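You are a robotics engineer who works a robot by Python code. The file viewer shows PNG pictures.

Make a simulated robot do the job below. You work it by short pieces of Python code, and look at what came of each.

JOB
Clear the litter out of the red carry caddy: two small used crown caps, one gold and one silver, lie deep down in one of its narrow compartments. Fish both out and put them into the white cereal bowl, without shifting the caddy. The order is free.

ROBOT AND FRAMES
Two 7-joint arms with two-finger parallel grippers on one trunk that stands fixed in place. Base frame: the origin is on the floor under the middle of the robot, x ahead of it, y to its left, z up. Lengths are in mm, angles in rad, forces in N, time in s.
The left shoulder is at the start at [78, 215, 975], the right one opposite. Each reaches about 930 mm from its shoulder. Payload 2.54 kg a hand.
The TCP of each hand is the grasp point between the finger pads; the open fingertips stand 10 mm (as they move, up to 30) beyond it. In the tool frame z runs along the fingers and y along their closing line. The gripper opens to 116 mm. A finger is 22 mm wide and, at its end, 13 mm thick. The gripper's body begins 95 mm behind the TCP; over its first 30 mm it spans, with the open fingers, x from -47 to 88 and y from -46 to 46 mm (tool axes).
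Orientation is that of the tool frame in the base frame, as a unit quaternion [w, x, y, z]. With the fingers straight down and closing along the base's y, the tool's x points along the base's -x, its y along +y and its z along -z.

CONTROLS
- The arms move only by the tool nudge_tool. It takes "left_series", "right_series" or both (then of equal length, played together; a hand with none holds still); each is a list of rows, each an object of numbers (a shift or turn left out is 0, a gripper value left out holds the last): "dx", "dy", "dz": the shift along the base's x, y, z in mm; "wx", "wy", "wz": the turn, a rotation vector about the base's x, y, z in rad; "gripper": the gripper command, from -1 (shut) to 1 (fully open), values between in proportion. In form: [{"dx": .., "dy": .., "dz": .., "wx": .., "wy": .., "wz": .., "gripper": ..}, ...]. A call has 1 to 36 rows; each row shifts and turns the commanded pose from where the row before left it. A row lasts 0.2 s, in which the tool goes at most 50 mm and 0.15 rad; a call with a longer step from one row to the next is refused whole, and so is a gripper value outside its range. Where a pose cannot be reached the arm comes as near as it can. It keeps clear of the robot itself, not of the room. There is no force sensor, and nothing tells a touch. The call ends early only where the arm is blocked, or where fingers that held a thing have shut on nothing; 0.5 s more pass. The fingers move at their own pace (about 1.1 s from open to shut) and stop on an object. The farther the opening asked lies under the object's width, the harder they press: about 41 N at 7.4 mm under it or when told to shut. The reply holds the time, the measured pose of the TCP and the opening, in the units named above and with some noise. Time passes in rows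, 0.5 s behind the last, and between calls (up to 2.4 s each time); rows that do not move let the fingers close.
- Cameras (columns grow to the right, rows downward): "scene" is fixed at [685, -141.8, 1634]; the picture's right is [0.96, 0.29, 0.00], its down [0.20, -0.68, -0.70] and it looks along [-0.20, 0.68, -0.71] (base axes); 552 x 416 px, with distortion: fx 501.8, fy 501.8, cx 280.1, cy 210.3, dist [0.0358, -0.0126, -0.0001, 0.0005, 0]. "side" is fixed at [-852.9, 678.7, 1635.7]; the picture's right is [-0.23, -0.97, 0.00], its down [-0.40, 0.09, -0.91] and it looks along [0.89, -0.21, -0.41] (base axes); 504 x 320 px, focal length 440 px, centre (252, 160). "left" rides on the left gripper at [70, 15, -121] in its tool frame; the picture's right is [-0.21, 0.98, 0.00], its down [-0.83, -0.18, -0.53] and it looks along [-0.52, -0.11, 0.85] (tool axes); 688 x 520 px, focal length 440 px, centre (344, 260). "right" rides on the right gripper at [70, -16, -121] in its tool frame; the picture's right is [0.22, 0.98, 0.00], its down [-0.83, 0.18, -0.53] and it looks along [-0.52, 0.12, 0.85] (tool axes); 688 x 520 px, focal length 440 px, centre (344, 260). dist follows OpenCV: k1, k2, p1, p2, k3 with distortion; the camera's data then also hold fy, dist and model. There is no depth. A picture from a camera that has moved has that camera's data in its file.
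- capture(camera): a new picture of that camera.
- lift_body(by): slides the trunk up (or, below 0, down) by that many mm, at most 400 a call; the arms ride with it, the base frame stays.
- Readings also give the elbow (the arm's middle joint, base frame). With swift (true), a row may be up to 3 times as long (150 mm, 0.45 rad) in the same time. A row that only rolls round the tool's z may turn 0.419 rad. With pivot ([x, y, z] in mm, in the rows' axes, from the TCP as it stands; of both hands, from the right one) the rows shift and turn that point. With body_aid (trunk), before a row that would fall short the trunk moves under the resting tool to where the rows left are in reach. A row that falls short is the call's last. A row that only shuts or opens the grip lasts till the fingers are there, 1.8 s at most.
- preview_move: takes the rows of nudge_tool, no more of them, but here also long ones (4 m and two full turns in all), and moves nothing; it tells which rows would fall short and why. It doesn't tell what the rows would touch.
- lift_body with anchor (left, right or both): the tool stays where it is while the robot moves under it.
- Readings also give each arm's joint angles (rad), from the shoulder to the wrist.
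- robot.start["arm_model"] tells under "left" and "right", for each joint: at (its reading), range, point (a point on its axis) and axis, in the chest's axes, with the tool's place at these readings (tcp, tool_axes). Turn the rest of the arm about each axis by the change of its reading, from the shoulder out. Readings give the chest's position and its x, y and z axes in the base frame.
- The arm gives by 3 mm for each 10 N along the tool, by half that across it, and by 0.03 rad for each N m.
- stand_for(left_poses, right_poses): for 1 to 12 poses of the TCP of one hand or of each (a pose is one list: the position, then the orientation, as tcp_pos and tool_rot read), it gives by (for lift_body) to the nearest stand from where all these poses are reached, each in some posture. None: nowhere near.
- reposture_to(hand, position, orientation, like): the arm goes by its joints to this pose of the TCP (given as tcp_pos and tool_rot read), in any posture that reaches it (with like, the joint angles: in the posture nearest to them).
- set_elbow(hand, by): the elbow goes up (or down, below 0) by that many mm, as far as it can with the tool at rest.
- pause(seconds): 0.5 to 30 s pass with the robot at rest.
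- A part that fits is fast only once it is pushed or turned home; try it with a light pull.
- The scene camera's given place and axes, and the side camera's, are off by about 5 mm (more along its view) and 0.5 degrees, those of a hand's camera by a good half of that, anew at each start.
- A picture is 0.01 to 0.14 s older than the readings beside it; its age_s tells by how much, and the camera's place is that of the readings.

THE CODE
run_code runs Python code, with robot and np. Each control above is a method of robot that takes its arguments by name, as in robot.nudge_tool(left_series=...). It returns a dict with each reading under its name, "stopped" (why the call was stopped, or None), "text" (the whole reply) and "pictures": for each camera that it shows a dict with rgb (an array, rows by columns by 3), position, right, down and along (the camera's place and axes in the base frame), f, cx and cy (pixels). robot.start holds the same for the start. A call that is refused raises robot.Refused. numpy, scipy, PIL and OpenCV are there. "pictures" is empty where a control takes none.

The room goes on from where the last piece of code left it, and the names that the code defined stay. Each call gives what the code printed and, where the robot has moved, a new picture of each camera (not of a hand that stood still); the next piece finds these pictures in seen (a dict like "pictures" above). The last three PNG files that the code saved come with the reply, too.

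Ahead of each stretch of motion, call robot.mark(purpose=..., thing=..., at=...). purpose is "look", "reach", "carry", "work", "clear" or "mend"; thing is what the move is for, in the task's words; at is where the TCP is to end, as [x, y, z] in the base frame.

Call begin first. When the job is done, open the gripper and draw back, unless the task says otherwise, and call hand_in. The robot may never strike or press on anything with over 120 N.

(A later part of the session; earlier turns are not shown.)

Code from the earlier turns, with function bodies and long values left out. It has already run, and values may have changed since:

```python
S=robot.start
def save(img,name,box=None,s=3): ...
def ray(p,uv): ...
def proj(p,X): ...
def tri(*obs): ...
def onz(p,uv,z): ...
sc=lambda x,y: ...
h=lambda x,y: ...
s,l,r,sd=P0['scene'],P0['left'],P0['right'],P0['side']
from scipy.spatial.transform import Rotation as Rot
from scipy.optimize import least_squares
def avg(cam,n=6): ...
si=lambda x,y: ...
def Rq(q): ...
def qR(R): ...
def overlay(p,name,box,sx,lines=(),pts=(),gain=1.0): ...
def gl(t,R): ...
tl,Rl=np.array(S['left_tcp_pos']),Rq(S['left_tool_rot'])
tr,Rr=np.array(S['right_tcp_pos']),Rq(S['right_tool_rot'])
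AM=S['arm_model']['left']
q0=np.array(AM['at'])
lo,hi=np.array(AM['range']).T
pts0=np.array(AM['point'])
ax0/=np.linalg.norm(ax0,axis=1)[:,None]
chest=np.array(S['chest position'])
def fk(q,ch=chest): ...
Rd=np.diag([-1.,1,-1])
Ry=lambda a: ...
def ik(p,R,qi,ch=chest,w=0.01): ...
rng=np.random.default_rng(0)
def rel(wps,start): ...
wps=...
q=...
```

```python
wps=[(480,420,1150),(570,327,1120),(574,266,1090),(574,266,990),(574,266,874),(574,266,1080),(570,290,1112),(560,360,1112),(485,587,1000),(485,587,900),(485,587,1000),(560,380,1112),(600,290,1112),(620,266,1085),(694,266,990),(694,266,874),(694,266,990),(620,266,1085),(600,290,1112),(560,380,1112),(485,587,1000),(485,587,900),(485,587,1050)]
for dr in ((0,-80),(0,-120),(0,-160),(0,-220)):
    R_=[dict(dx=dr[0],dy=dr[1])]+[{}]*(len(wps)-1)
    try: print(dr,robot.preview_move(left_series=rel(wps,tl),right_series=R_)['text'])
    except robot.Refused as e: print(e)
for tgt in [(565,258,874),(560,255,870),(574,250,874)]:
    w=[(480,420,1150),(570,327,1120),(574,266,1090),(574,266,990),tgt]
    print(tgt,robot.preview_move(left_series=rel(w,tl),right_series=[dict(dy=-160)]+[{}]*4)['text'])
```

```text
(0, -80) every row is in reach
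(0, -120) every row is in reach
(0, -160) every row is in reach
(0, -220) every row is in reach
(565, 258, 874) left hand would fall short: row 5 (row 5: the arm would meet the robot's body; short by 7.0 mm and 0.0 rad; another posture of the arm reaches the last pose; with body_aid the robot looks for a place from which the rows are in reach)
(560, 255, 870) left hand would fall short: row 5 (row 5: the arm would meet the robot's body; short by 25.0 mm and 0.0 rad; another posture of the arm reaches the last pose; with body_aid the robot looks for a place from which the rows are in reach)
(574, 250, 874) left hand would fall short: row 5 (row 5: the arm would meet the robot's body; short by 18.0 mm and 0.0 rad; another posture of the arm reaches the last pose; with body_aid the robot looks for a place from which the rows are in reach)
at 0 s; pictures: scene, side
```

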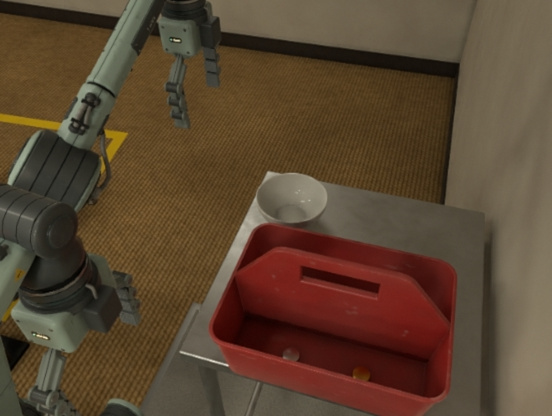

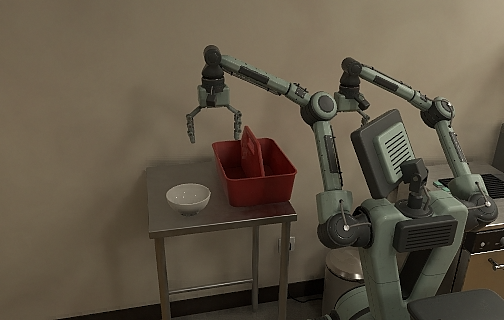

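```python
from scipy.interpolate import PchipInterpolator
G=lambda w:2*w/116-1
def path(start,wps,vmax=42,grip=None,rot=None,nmin=2):
    P=np.vstack([start,wps]).astype(float); d=np.r_[0,np.cumsum(np.linalg.norm(np.diff(P,axis=0),axis=1))]
    f=PchipInterpolator(d,P); u=np.linspace(0,d[-1],800); Q=f(u); a=np.r_[0,np.cumsum(np.linalg.norm(np.diff(Q,axis=0),axis=1))]
    n=nmin
    while True:
        i=np.arange(n); v=np.minimum(1,np.minimum(i+1,n-i)/3.0); v=v/v.sum()
        if v.max()*a[-1]<=vmax: break
        n+=1
    c=np.r_[0,np.cumsum(v)]; X=f(np.interp(c*a[-1],a,u)); rows=[]
    for k in range(n):
        e=X[k+1]-X[k]; row=dict(dx=float(e[0]),dy=float(e[1]),dz=float(e[2]))
        if grip is not None: row['gripper']=float(grip)
        if rot is not None: row.update(wx=float(rot[0]*v[k]),wy=float(rot[1]*v[k]),wz=float(rot[2]*v[k]))
        rows.append(row)
    return rows,X
cmd=tl.copy()
rows,X=path(cmd,[(480,425,1152),(572,327,1122),(610,268,1085)],grip=G(46))
rr,_=path(tr,[tr+[0,-120,0]],nmin=len(rows))
print(len(rows),len(rr)); pv=robot.preview_move(left_series=rows,right_series=rr);print(pv['text'])
if 'every row' in pv['text']:
    robot.mark(purpose='reach',thing='gold crown cap',at=[610,268,1085])
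    m1=robot.nudge_tool(left_series=rows,right_series=rr);cmd=X[-1];print(m1['text'])
```

```text
12 12
every row is in reach
clock: 2.9
left_tcp_pos: [612.1, 267.5, 1084.1]
left_tool_rot: [0.001, 0.001, 1.0, 0.0]
left_width: 46.1
left_joint angles: [2.353, -0.318, 2.059, 0.915, 0.871, 1.871, 2.623]
left_elbow: [324.9, 119.5, 1205.9]
right_tcp_pos: [401.1, -56.6, 1107.4]
right_tool_rot: [0.0, 0.0, 1.0, 0.001]
right_width: 116.0
right_joint angles: [2.374, 0.461, -1.508, 1.574, 2.337, -1.939, 1.286]
right_elbow: [299.8, -353.1, 1207.6]
left joints allow a turn about the tool's z of: [5.76, -0.349]
right joints allow a turn about the tool's z of: [2.094, -4.363]
trunk travel left (down, up): [-211.0, 78.0]
chest position: [47.2, 0.2, 974.7]
chest axes: [[1.0, -0.0001, 0.0], [0.0001, 1.0, -0.0002], [0.0, 0.0002, 1.0]]
at 3 s; pictures: scene, right, left, side
```

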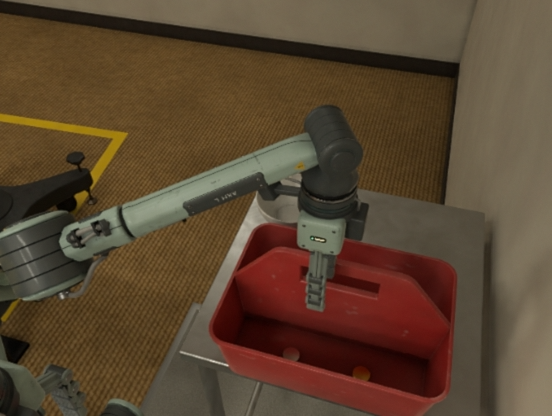

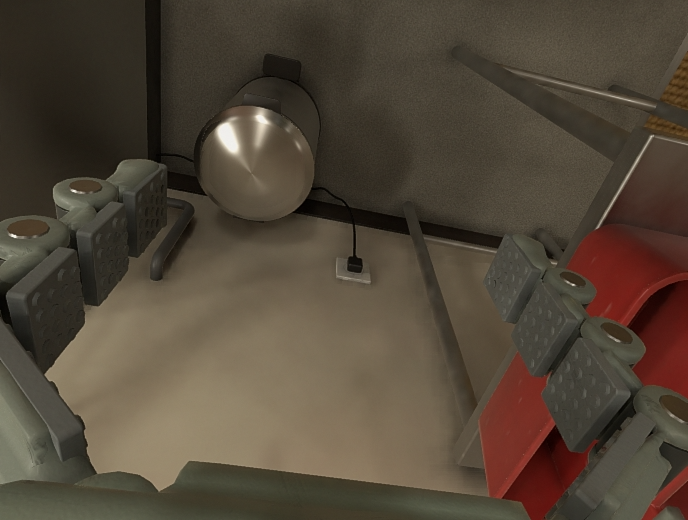

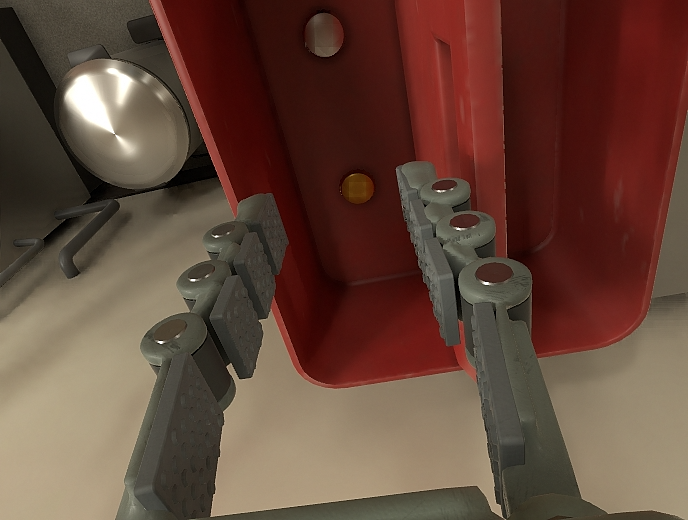

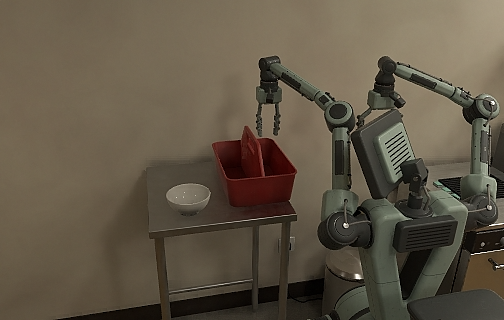

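```python
l1=avg('left',5); s1=avg('scene',4); sd1=avg('side',4)
print(l1['position'],l1['along'])
save(np.clip(l1['rgb']*1.5,0,255),'a.png',(200,0,560,300),4)
save(np.clip(s1['rgb']*1.5,0,255),'b.png',(260,190,400,400),6)
print(onz(l1,(357,188.5),851),onz(l1,(324,35),851))
```

```text
[ 540.2  284.2 1206.2] [ 0.52 -0.11 -0.85]
[690.3 263.2 851. ] [568.6 263.6 851. ]
at 3 s; pictures: a.png, b.png
```

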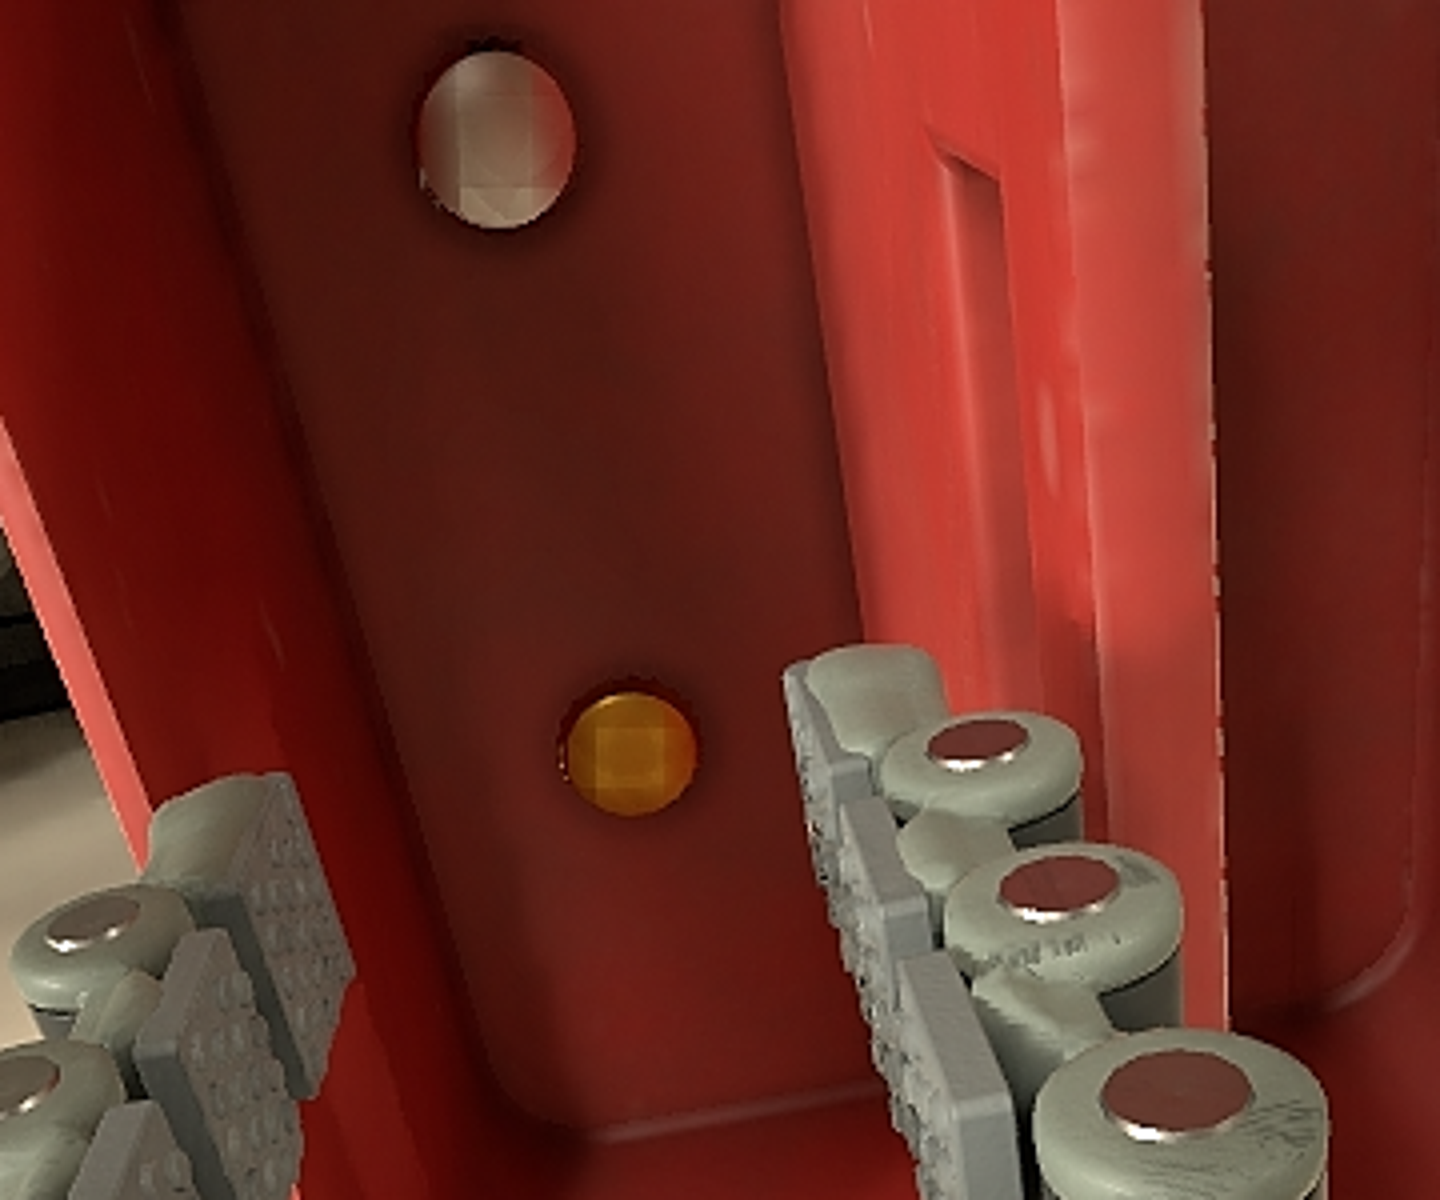

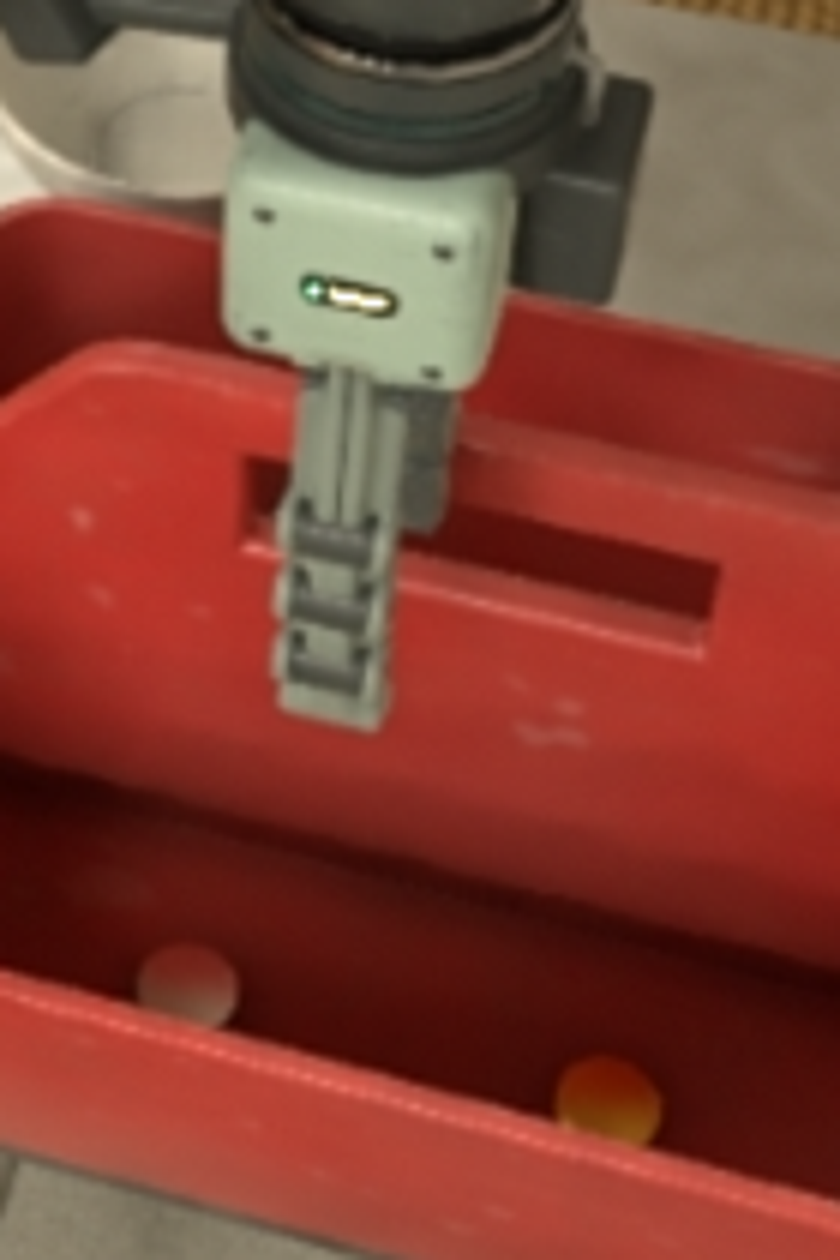

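```python
ca=lambda x,y:(200+x/4,y/4)
def intool(p,t,R):
    q=dict(p);q['position']=R.T@(np.array(p['position'])-t)
    for k in('right','down','along'):q[k]=R.T@np.array(p[k])
    return q
def ony(p,uv,y):
    o,d=ray(p,uv);return (o+d*(y-o[1])/d[1]).round(1)
def state(n=6):
    rs=[robot.capture(camera='left') for _ in range(n)]
    t=np.mean([x['left_tcp_pos'] for x in rs],0);R=Rq(np.mean([x['left_tool_rot'] for x in rs],0))
    ps=[x['pictures']['left'] for x in rs];p=dict(ps[-1]); p['rgb']=np.mean([q['rgb'].astype(float) for q in ps],0)
    for k in ['position','right','down','along']: p[k]=np.mean([q[k] for q in ps],0)
    return t,R,p,np.std([x['left_tcp_pos'] for x in rs],0),np.mean([x['left_width'] for x in rs])
t1,R1,l1,sdv,w1=state();print(t1,sdv,w1)
lt=intool(l1,t1,R1);print(lt['position'])
print('open',ony(lt,h(333,477),-58),ony(lt,h(383,572),-58),ony(lt,h(1027,333),58),ony(lt,h(1027,435),58))
print('46',ony(lt,ca(292,775),-23),ony(lt,ca(355,975),-23),ony(lt,ca(783,668),23))
print('div floor',[onz(l1,ca(*q),847) for q in[(780,30),(862,620)]])
print('outer floor',[onz(l1,ca(*q),847) for q in[(185,30),(470,1020)]])
print('handle top edges',[onz(l1,ca(*q),1058) for q in[(1060,30),(1105,750),(1203,30),(1225,900)]])
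print('rim',[onz(l1,ca(*q),965) for q in[(3,420),(148,800)]])
print('slot low',tri((l1,ca(940,160)),(l,h(436,790))),ony(l1,ca(940,160),320))
print('caps',[onz(l1,ca(*q),851) for q in[(418,140),(577,140),(497,52),(497,229),(566,754),(697,754)]])
```

```text
Traceback (most recent call last):
  File "code11", line 15, in <module>
    t1,R1,l1,sdv,w1=state();print(t1,sdv,w1)
                    ~~~~~^^
  File "code11", line 11, in state
    t=np.mean([x['left_tcp_pos'] for x in rs],0);R=Rq(np.mean([x['left_tool_rot'] for x in rs],0))
               ~^^^^^^^^^^^^^^^^
KeyError: 'left_tcp_pos'
at 3 s; pictures: none, as the robot has not moved
```

```python
c_=robot.capture(camera='left');print(c_.keys(),c_['text'],c_['pictures']['left']['position'],seen['left']['position'],m1['pictures'].keys())
t1,R1=np.array(m1['left_tcp_pos']),Rq(m1['left_tool_rot'])
lt=intool(l1,t1,R1);print(lt['position'],intool(l,tl,Rl)['position'])
with np.printoptions(precision=4): print(lt['right'],lt['down'],lt['along']); print([intool(l,tl,Rl)[k] for k in('right','down','along')])
print('open',ony(lt,h(333,477),-58),ony(lt,h(383,572),-58),ony(lt,h(1027,333),58),ony(lt,h(1027,435),58))
print('46',ony(lt,ca(292,775),-23),ony(lt,ca(355,975),-23),ony(lt,ca(783,668),23))
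print('div floor',[onz(l1,ca(*q),847) for q in[(780,30),(862,620)]])
print('outer floor',[onz(l1,ca(*q),847) for q in[(185,30),(470,1020)]])
print('handle top edges',[onz(l1,ca(*q),1058) for q in[(1060,30),(1105,750),(1203,30),(1225,900)]])
print('rim',[onz(l1,ca(*q),965) for q in[(3,420),(148,800)]])
print('slot low',tri((l1,ca(940,160)),(l,h(436,790))),ony(l1,ca(940,160),320))
print('caps',[onz(l1,ca(*q),851) for q in[(418,140),(577,140),(497,52),(497,229),(566,754),(697,754)]])
```

```text
dict_keys(['stopped', 'text', 'taken', 'pictures']) taken [ 540.2  284.2 1206.2] [ 540.2  284.2 1206.2] dict_keys([])
[  71.69   16.56 -122.24] [  71.19   17.31 -121.48]
[-0.2126  0.9771 -0.0008] [-0.827  -0.1803 -0.5324] [-0.5204 -0.1127  0.8464]
[array([-0.2126,  0.9771, -0.0023]), array([-0.8268, -0.1812, -0.5325]), array([-0.5207, -0.1114,  0.8465])]
open [ 12.7 -58.    8.3] [ -8.2 -58.    9.2] [13.3 58.   9.2] [-5.2 58.   9.9]
46 [ 12.9 -23.   28.4] [ -8.4 -23.   27.5] [12.8 23.  30.1]
div floor [array([562.8, 316.7, 847. ]), array([673. , 316.9, 847. ])]
outer floor [array([540.2, 213.6, 847. ]), array([750.9, 212.3, 847. ])]
handle top edges [array([ 553.9,  317.6, 1058. ]), array([ 611.7,  317.6, 1058. ]), array([ 556.2,  327.8, 1058. ]), array([ 629.6,  327.8, 1058. ])]
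rim [array([577.7, 198.4, 965. ]), array([633.9, 198.4, 965. ])]
slot low (array([572.8, 322.3, 996.4]), [5.5, 5.5]) [570.7 320.  984.5]
caps [array([565.6, 249.8, 851. ]), array([571.7, 277.9, 851. ]), array([555.2, 267.1, 851. ]), array([582.9, 260.2, 851. ]), array([687.4, 250. , 851. ]), array([693.5, 277.8, 851. ])]
at 3 s; pictures: none, as the robot has not moved
```

```python
def go(wps,purpose,thing,vmax=42,grip=None,rot=None,extra=()):
    global cmd
    rows,X=path(cmd,wps,vmax,grip,rot); rows=rows+list(extra)
    pv=robot.preview_move(left_series=rows)
    if 'every row' not in pv['text']: print('NOT MOVED',pv['text']);return None
    robot.mark(purpose=purpose,thing=thing,at=[float(v) for v in X[-1]])
    m=robot.nudge_tool(left_series=rows);cmd=X[-1]
    print(len(rows),'rows',m['stopped'],'cmd',cmd,{k:m[k] for k in('left_tcp_pos','left_tool_rot','left_width','left_joint angles','chest position')})
    return m
m2=go([(662,264,1050),(689,263.5,975)],'reach','gold crown cap')
l2=avg('left',4);save(np.clip(l2['rgb']*1.5,0,255),'a.png',(200,0,560,300),4)
```

```text
6 rows None cmd [689.  263.5 975. ] {'left_tcp_pos': [689.9, 264.1, 975.4], 'left_tool_rot': [0.0, 0.001, 1.0, -0.001], 'left_width': 46.1, 'left_joint angles': [2.131, -0.244, 2.122, 0.752, 0.923, 1.719, 2.74], 'chest position': [47.2, 0.1, 975.0]}
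at 5 s; pictures: scene, left, side, a.png
```

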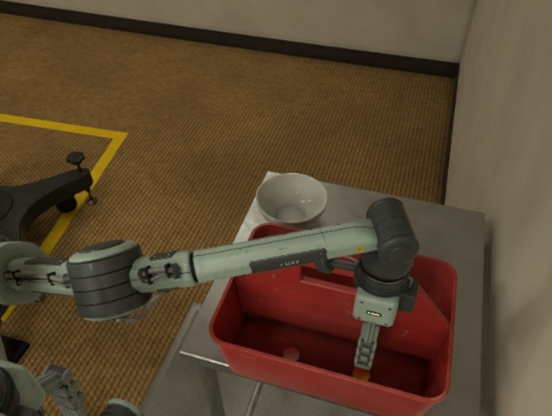

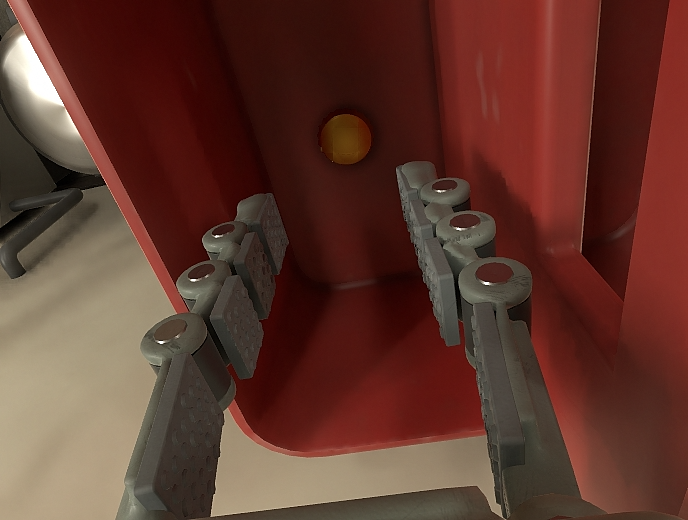

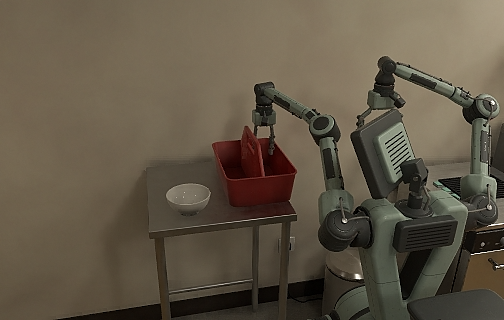

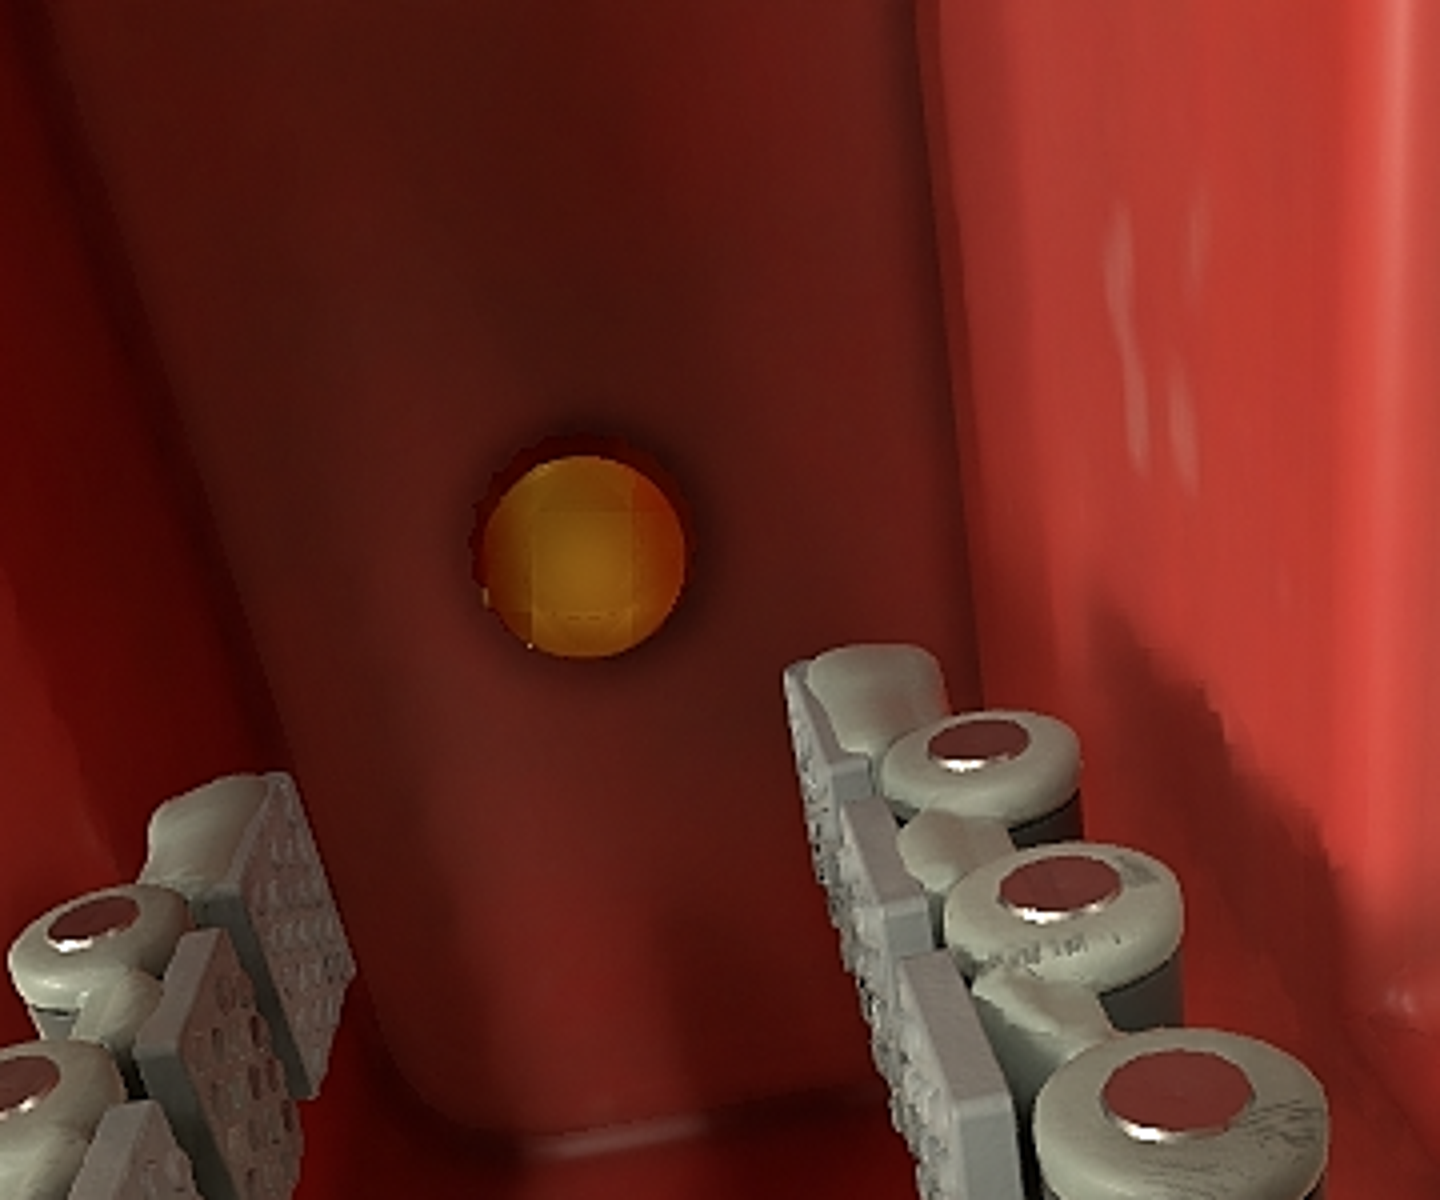

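```python
from scipy.ndimage import map_coordinates, gaussian_filter
def edge(p,c,r0,r1,ch=1,n=72):
    g=gaussian_filter(np.asarray(p['rgb'],float)[...,ch],0.6);out=[]
    rs=np.arange(r0,r1,0.1)
    for a in np.linspace(0,2*np.pi,n,endpoint=False):
        u=c[0]+rs*np.cos(a);v=c[1]+rs*np.sin(a)
        pr=map_coordinates(g,[v-0.5,u-0.5],order=3);d=-np.gradient(pr);k=np.argmax(d);out.append((u[k],v[k]))
    return np.array(out)
def circ(p,E,z):
    Q=np.array([(lambda o,d:o+d*(z-o[2])/d[2])(*ray(p,e))[:2] for e in E])
    o=least_squares(lambda x:np.linalg.norm(Q-x[:2],axis=1)-x[2],np.r_[Q.mean(0),14],loss='soft_l1',f_scale=0.2);return o.x
E1=edge(l1,ca(631,754),12,20);E2=edge(l2,ca(584,557),21,29)
for z in (845,848,851,854,857,860): print(z,circ(l1,E1,z),circ(l2,E2,z))
print(tri((l1,ca(631,754)),(l2,ca(584,557)),(r,h(908,745))))
print('div floor',[onz(l2,ca(*q),847) for q in[(918,30),(980,680)]])
```

```text
845 [693.23 263.48  14.32] [693.48 263.08  14.59]
848 [691.96 263.65  14.2 ] [692.58 263.26  14.42]
851 [690.69 263.82  14.08] [691.69 263.45  14.24]
854 [689.42 264.    13.97] [690.79 263.63  14.07]
857 [688.15 264.17  13.85] [689.89 263.82  13.89]
860 [686.88 264.34  13.73] [689.   264.    13.72]
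(array([689.5, 263.9, 855.1]), [0.7, 0.5, 0.2])
div floor [array([637.6, 317.1, 847. ]), array([722.8, 316.6, 847. ])]
at 5 s; pictures: none, as the robot has not moved
```

```python
m3=go([(691.5,263,895)],'reach','gold crown cap',vmax=28)
l3=avg('left',4);save(np.clip(l3['rgb']*1.5,0,255),'a.png',(200,60,500,320),4)
```

```text
4 rows None cmd [691.5 263.  895. ] {'left_tcp_pos': [690.8, 261.9, 894.8], 'left_tool_rot': [0.0, 0.001, 1.0, -0.001], 'left_width': 46.1, 'left_joint angles': [2.059, -0.321, 2.129, 0.939, 0.976, 1.559, 2.662], 'chest position': [47.2, 0.1, 975.0]}
at 6 s; pictures: scene, left, side, a.png
```

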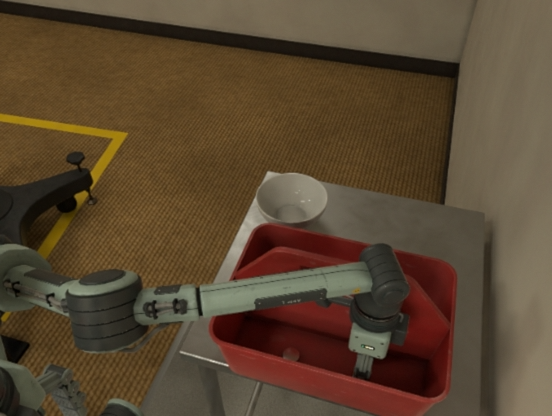

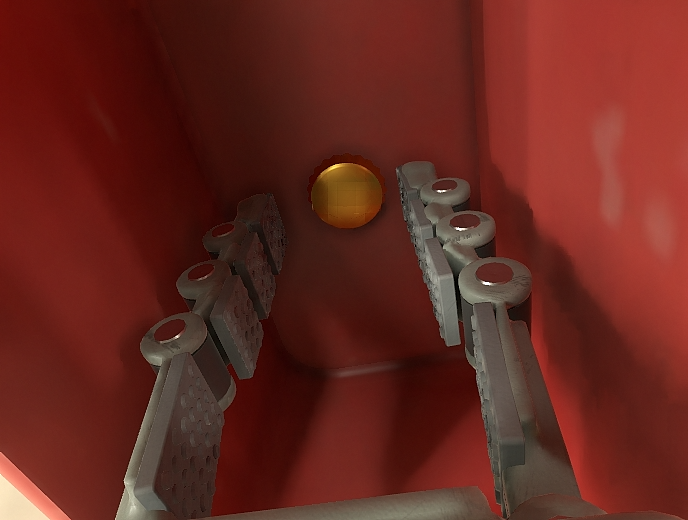

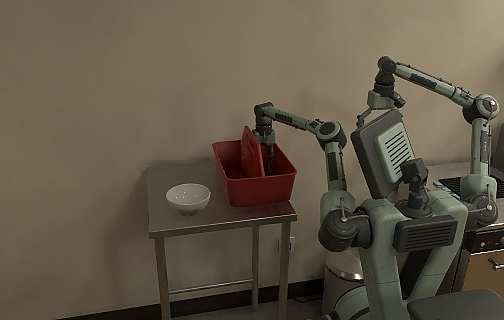

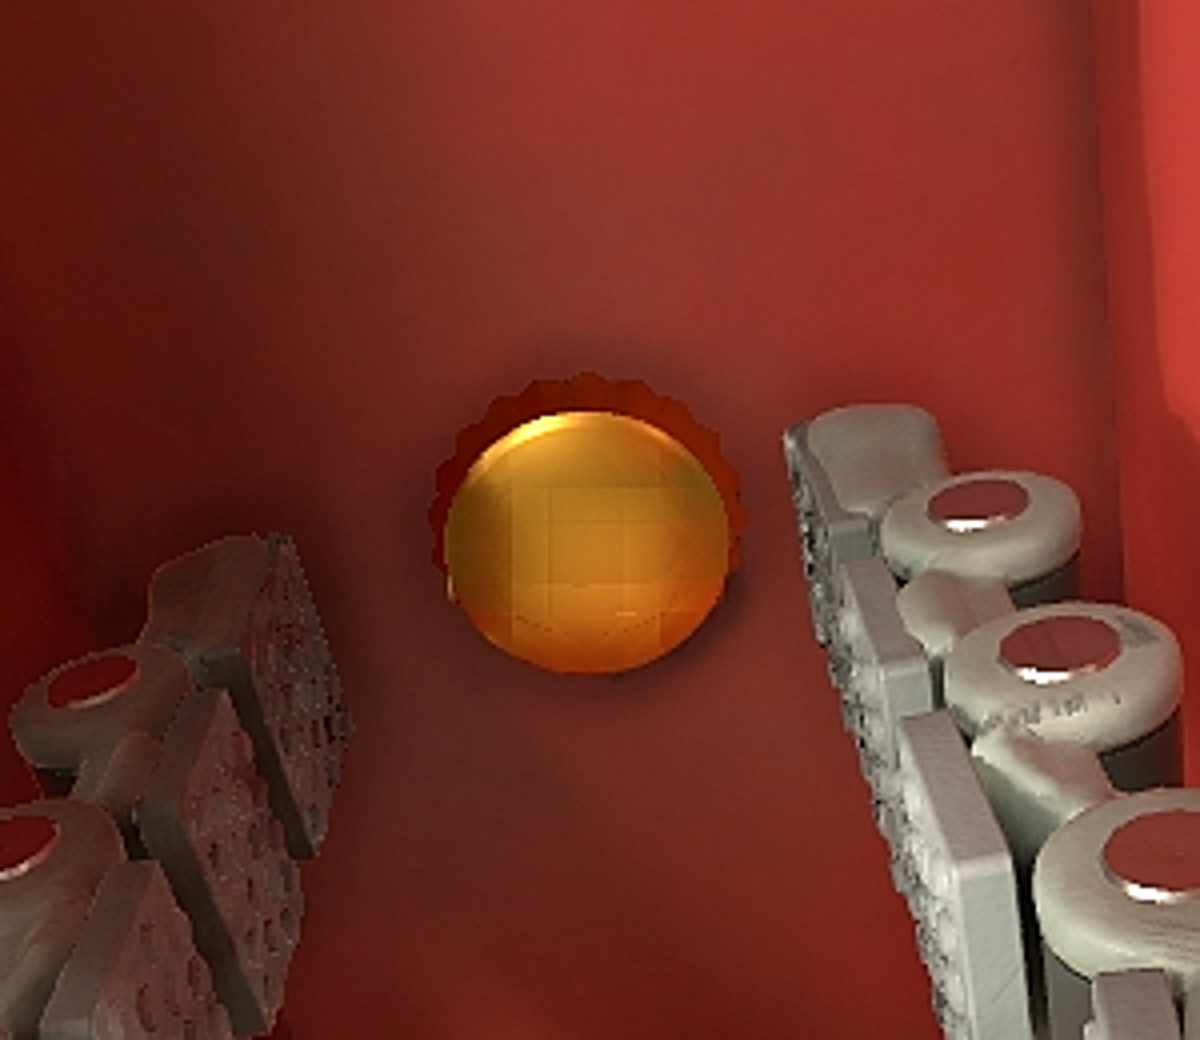

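```python
cb=lambda x,y:(200+x/4,60+y/4)
E3=edge(l3,cb(587,542),30,39)
for z in (848,851,853,855,857,860): print(z,circ(l1,E1,z),circ(l2,E2,z),circ(l3,E3,z))
Es=[cb(*q) for q in[(428,520),(437,470),(458,431),(496,397),(537,379),(589,372),(640,380),(686,401),(720,434),(741,476),(748,522),(740,568),(433,563)]]
for z in (845,847,849,851,853): print(z,circ(l3,Es,z))
print(l3['position'],l2['position'])
```

```text
848 [691.96 263.65  14.2 ] [692.58 263.26  14.42] [693.12 263.99  14.66]
851 [690.69 263.82  14.08] [691.69 263.45  14.24] [691.8  264.26  14.4 ]
853 [689.84 263.94  14.  ] [691.09 263.57  14.12] [690.92 264.43  14.22]
855 [689.   264.05  13.93] [690.49 263.7   14.01] [690.05 264.61  14.04]
857 [688.15 264.17  13.85] [689.89 263.82  13.89] [689.17 264.79  13.87]
860 [686.88 264.34  13.73] [689.   264.    13.72] [687.85 265.06  13.61]
845 [692.12 264.25  16.72]
847 [691.27 264.42  16.52]
849 [690.42 264.59  16.33]
851 [689.57 264.77  16.13]
853 [688.72 264.94  15.93]
[ 619.8  278.9 1015. ] [ 618.7  278.5 1095.3]
at 6 s; pictures: none, as the robot has not moved
```

```python
m4=go([(692,264.5,880)],'reach','gold crown cap',vmax=10,extra=[dict(gripper=G(22))])
l4=avg('left',3);save(np.clip(l4['rgb']*1.5,0,255),'a.png',(200,60,500,320),4)
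```

```text
3 rows None cmd [692.  264.5 880. ] {'left_tcp_pos': [690.8, 265.2, 884.4], 'left_tool_rot': [0.003, 0.0, 1.0, 0.0], 'left_width': 29.4, 'left_joint angles': [2.046, -0.326, 2.128, 0.96, 0.988, 1.531, 2.646], 'chest position': [46.7, -0.1, 975.0]}
at 8 s; pictures: scene, left, side, a.png
```

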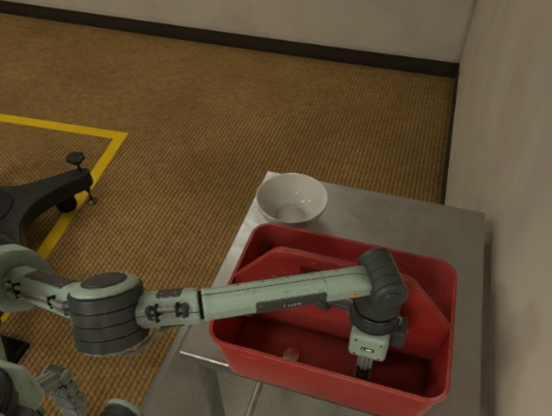

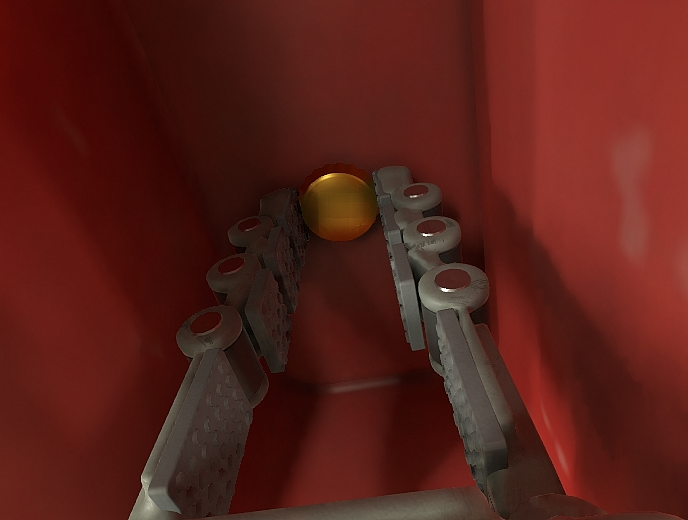

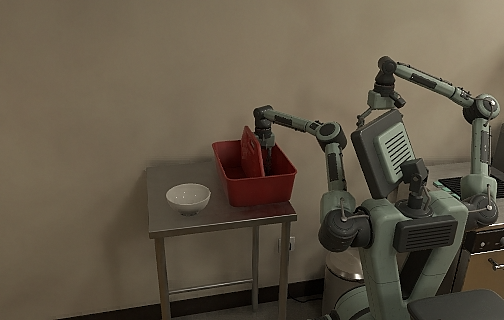

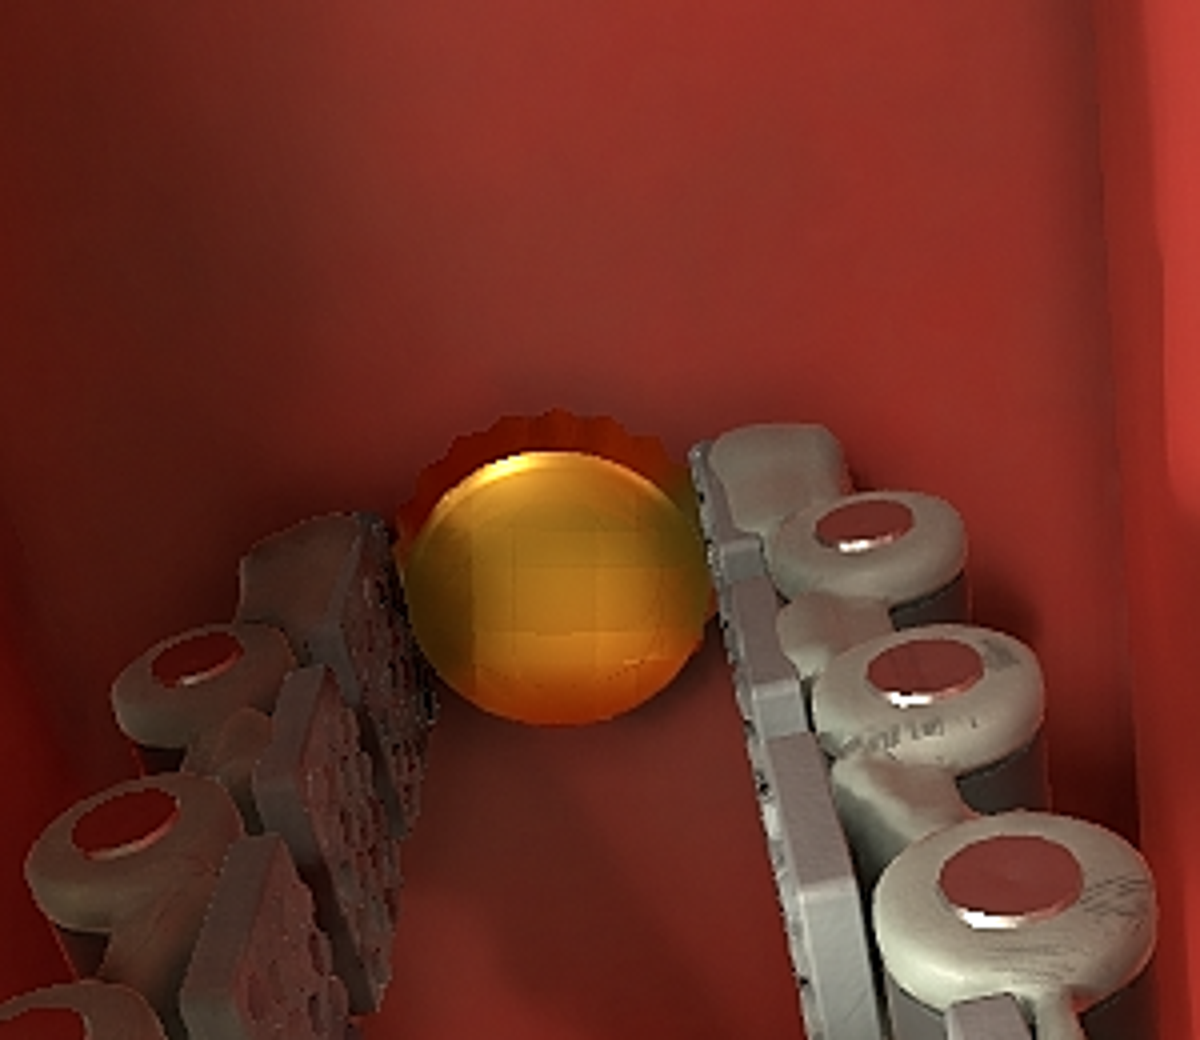

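```python
Eb=[h(*q) for q in[(748,450),(765,380),(820,315),(905,286),(980,300),(1025,335),(1040,480),(980,545),(890,570),(800,545),(760,500)]]
Esb=[sc(*q) for q in[(346,185),(380,128),(490,92),(600,128),(630,190),(590,260),(490,293),(385,258)]]
Edb=[si(*q) for q in[(216,632),(260,582),(360,560),(460,582),(486,620),(440,672),(340,690),(245,672)]]
for z in (900,910,920): print(z,circ(l,Eb,z),circ(s,Esb,z),circ(sd,Edb,z))
for z in (850,855,860,865):print(onz(l,h(880,392),z))
m5=go([(691,263.5,930),(686,263.5,990)],'carry','gold crown cap',vmax=32)
l5=avg('left',3);save(np.clip(l5['rgb']*1.5,0,255),'a.png',(200,60,500,320),4)
```

```text
900 [488.07 581.97  77.4 ] [487.13 603.57  75.57] [523.57 583.    79.2 ]
910 [482.45 580.41  75.43] [489.83 593.41  74.54] [504.86 584.3   78.13]
920 [476.83 578.85  73.46] [492.52 583.26  73.51] [486.15 585.6   77.05]
[482.7 581.  850. ]
[480.3 580.3 855. ]
[477.9 579.7 860. ]
[475.4 579.  865. ]
6 rows None cmd [686.  263.5 990. ] {'left_tcp_pos': [685.7, 265.8, 989.4], 'left_tool_rot': [0.003, 0.0, 1.0, -0.001], 'left_width': 29.4, 'left_joint angles': [2.142, -0.241, 2.093, 0.737, 0.941, 1.749, 2.735], 'chest position': [48.6, -0.0, 973.8]}
at 9 s; pictures: scene, left, side, a.png
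```

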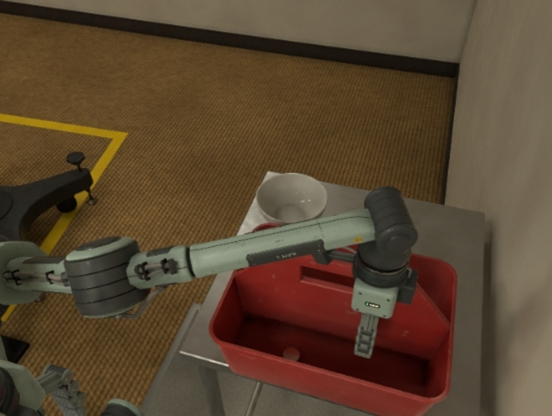

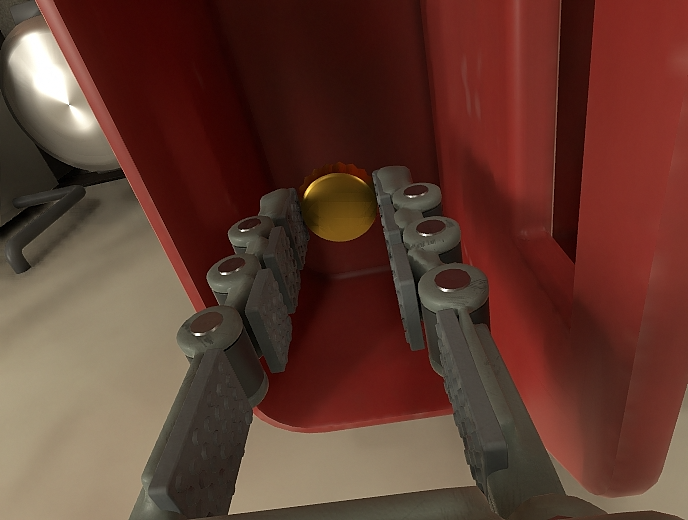

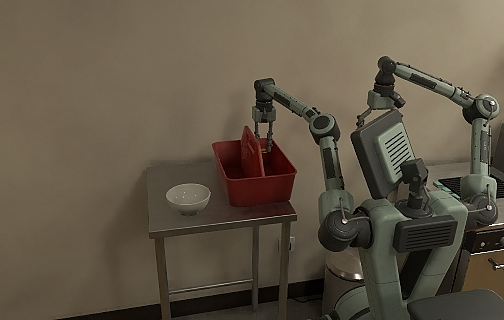

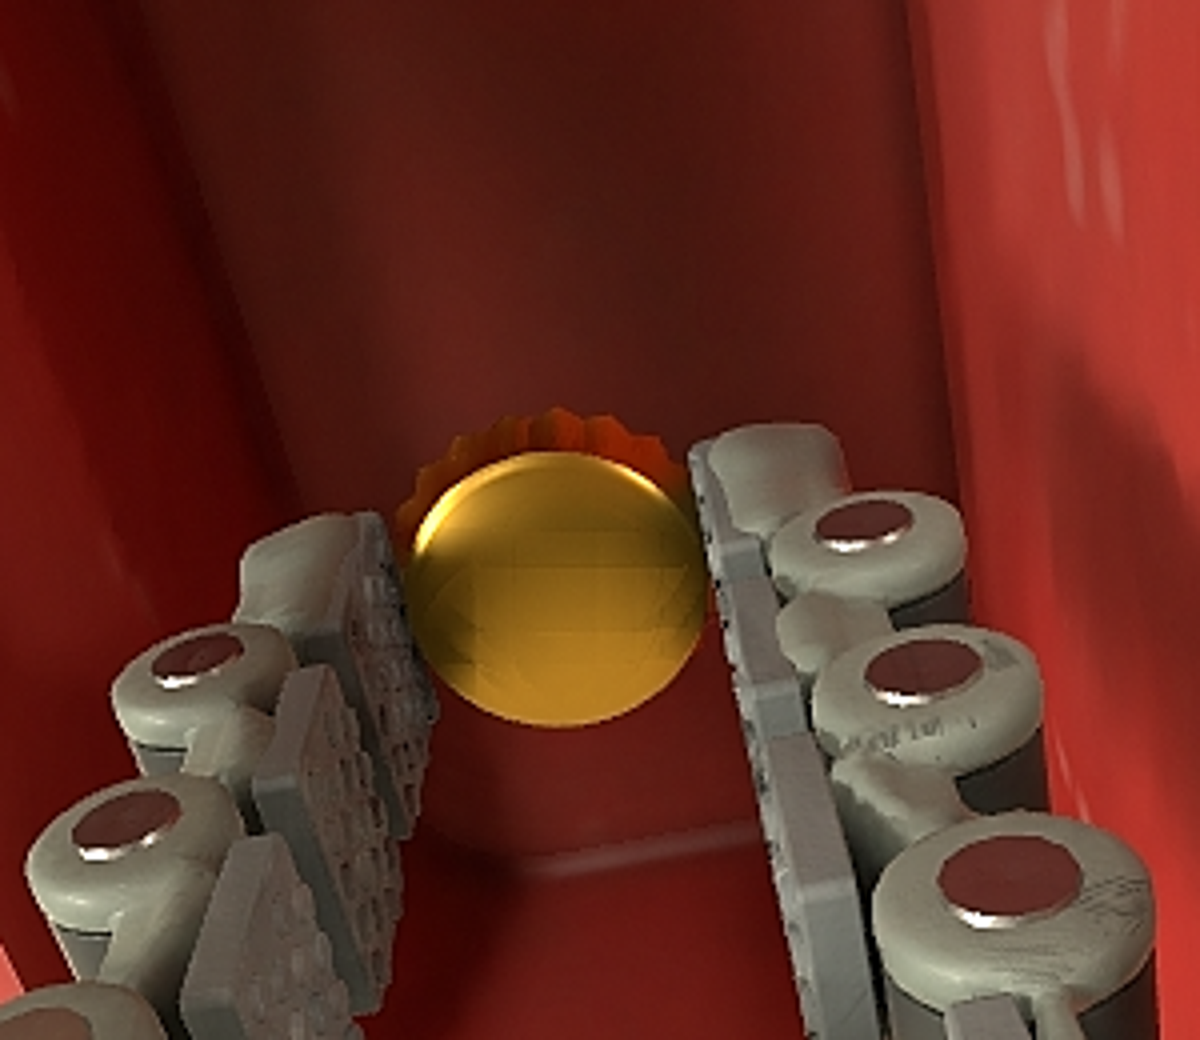

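```python
m6=go([(628,265,1088),(597,300,1117),(565,368,1115),(507,545,1025),(498,580,935)],'carry','gold crown cap',vmax=42)
l6=avg('left',3);save(np.clip(l6['rgb']*1.3,0,255),'a.png',(100,0,600,400),2.5)
```

```text
16 rows None cmd [498. 580. 935.] {'left_tcp_pos': [495.4, 583.0, 937.0], 'left_tool_rot': [0.0, 0.0, 1.0, -0.001], 'left_width': 21.7, 'left_joint angles': [2.299, 0.134, 1.977, 1.211, 0.716, 1.45, 2.007], 'chest position': [48.6, 0.1, 974.3]}
at 13 s; pictures: scene, left, side, a.png
```

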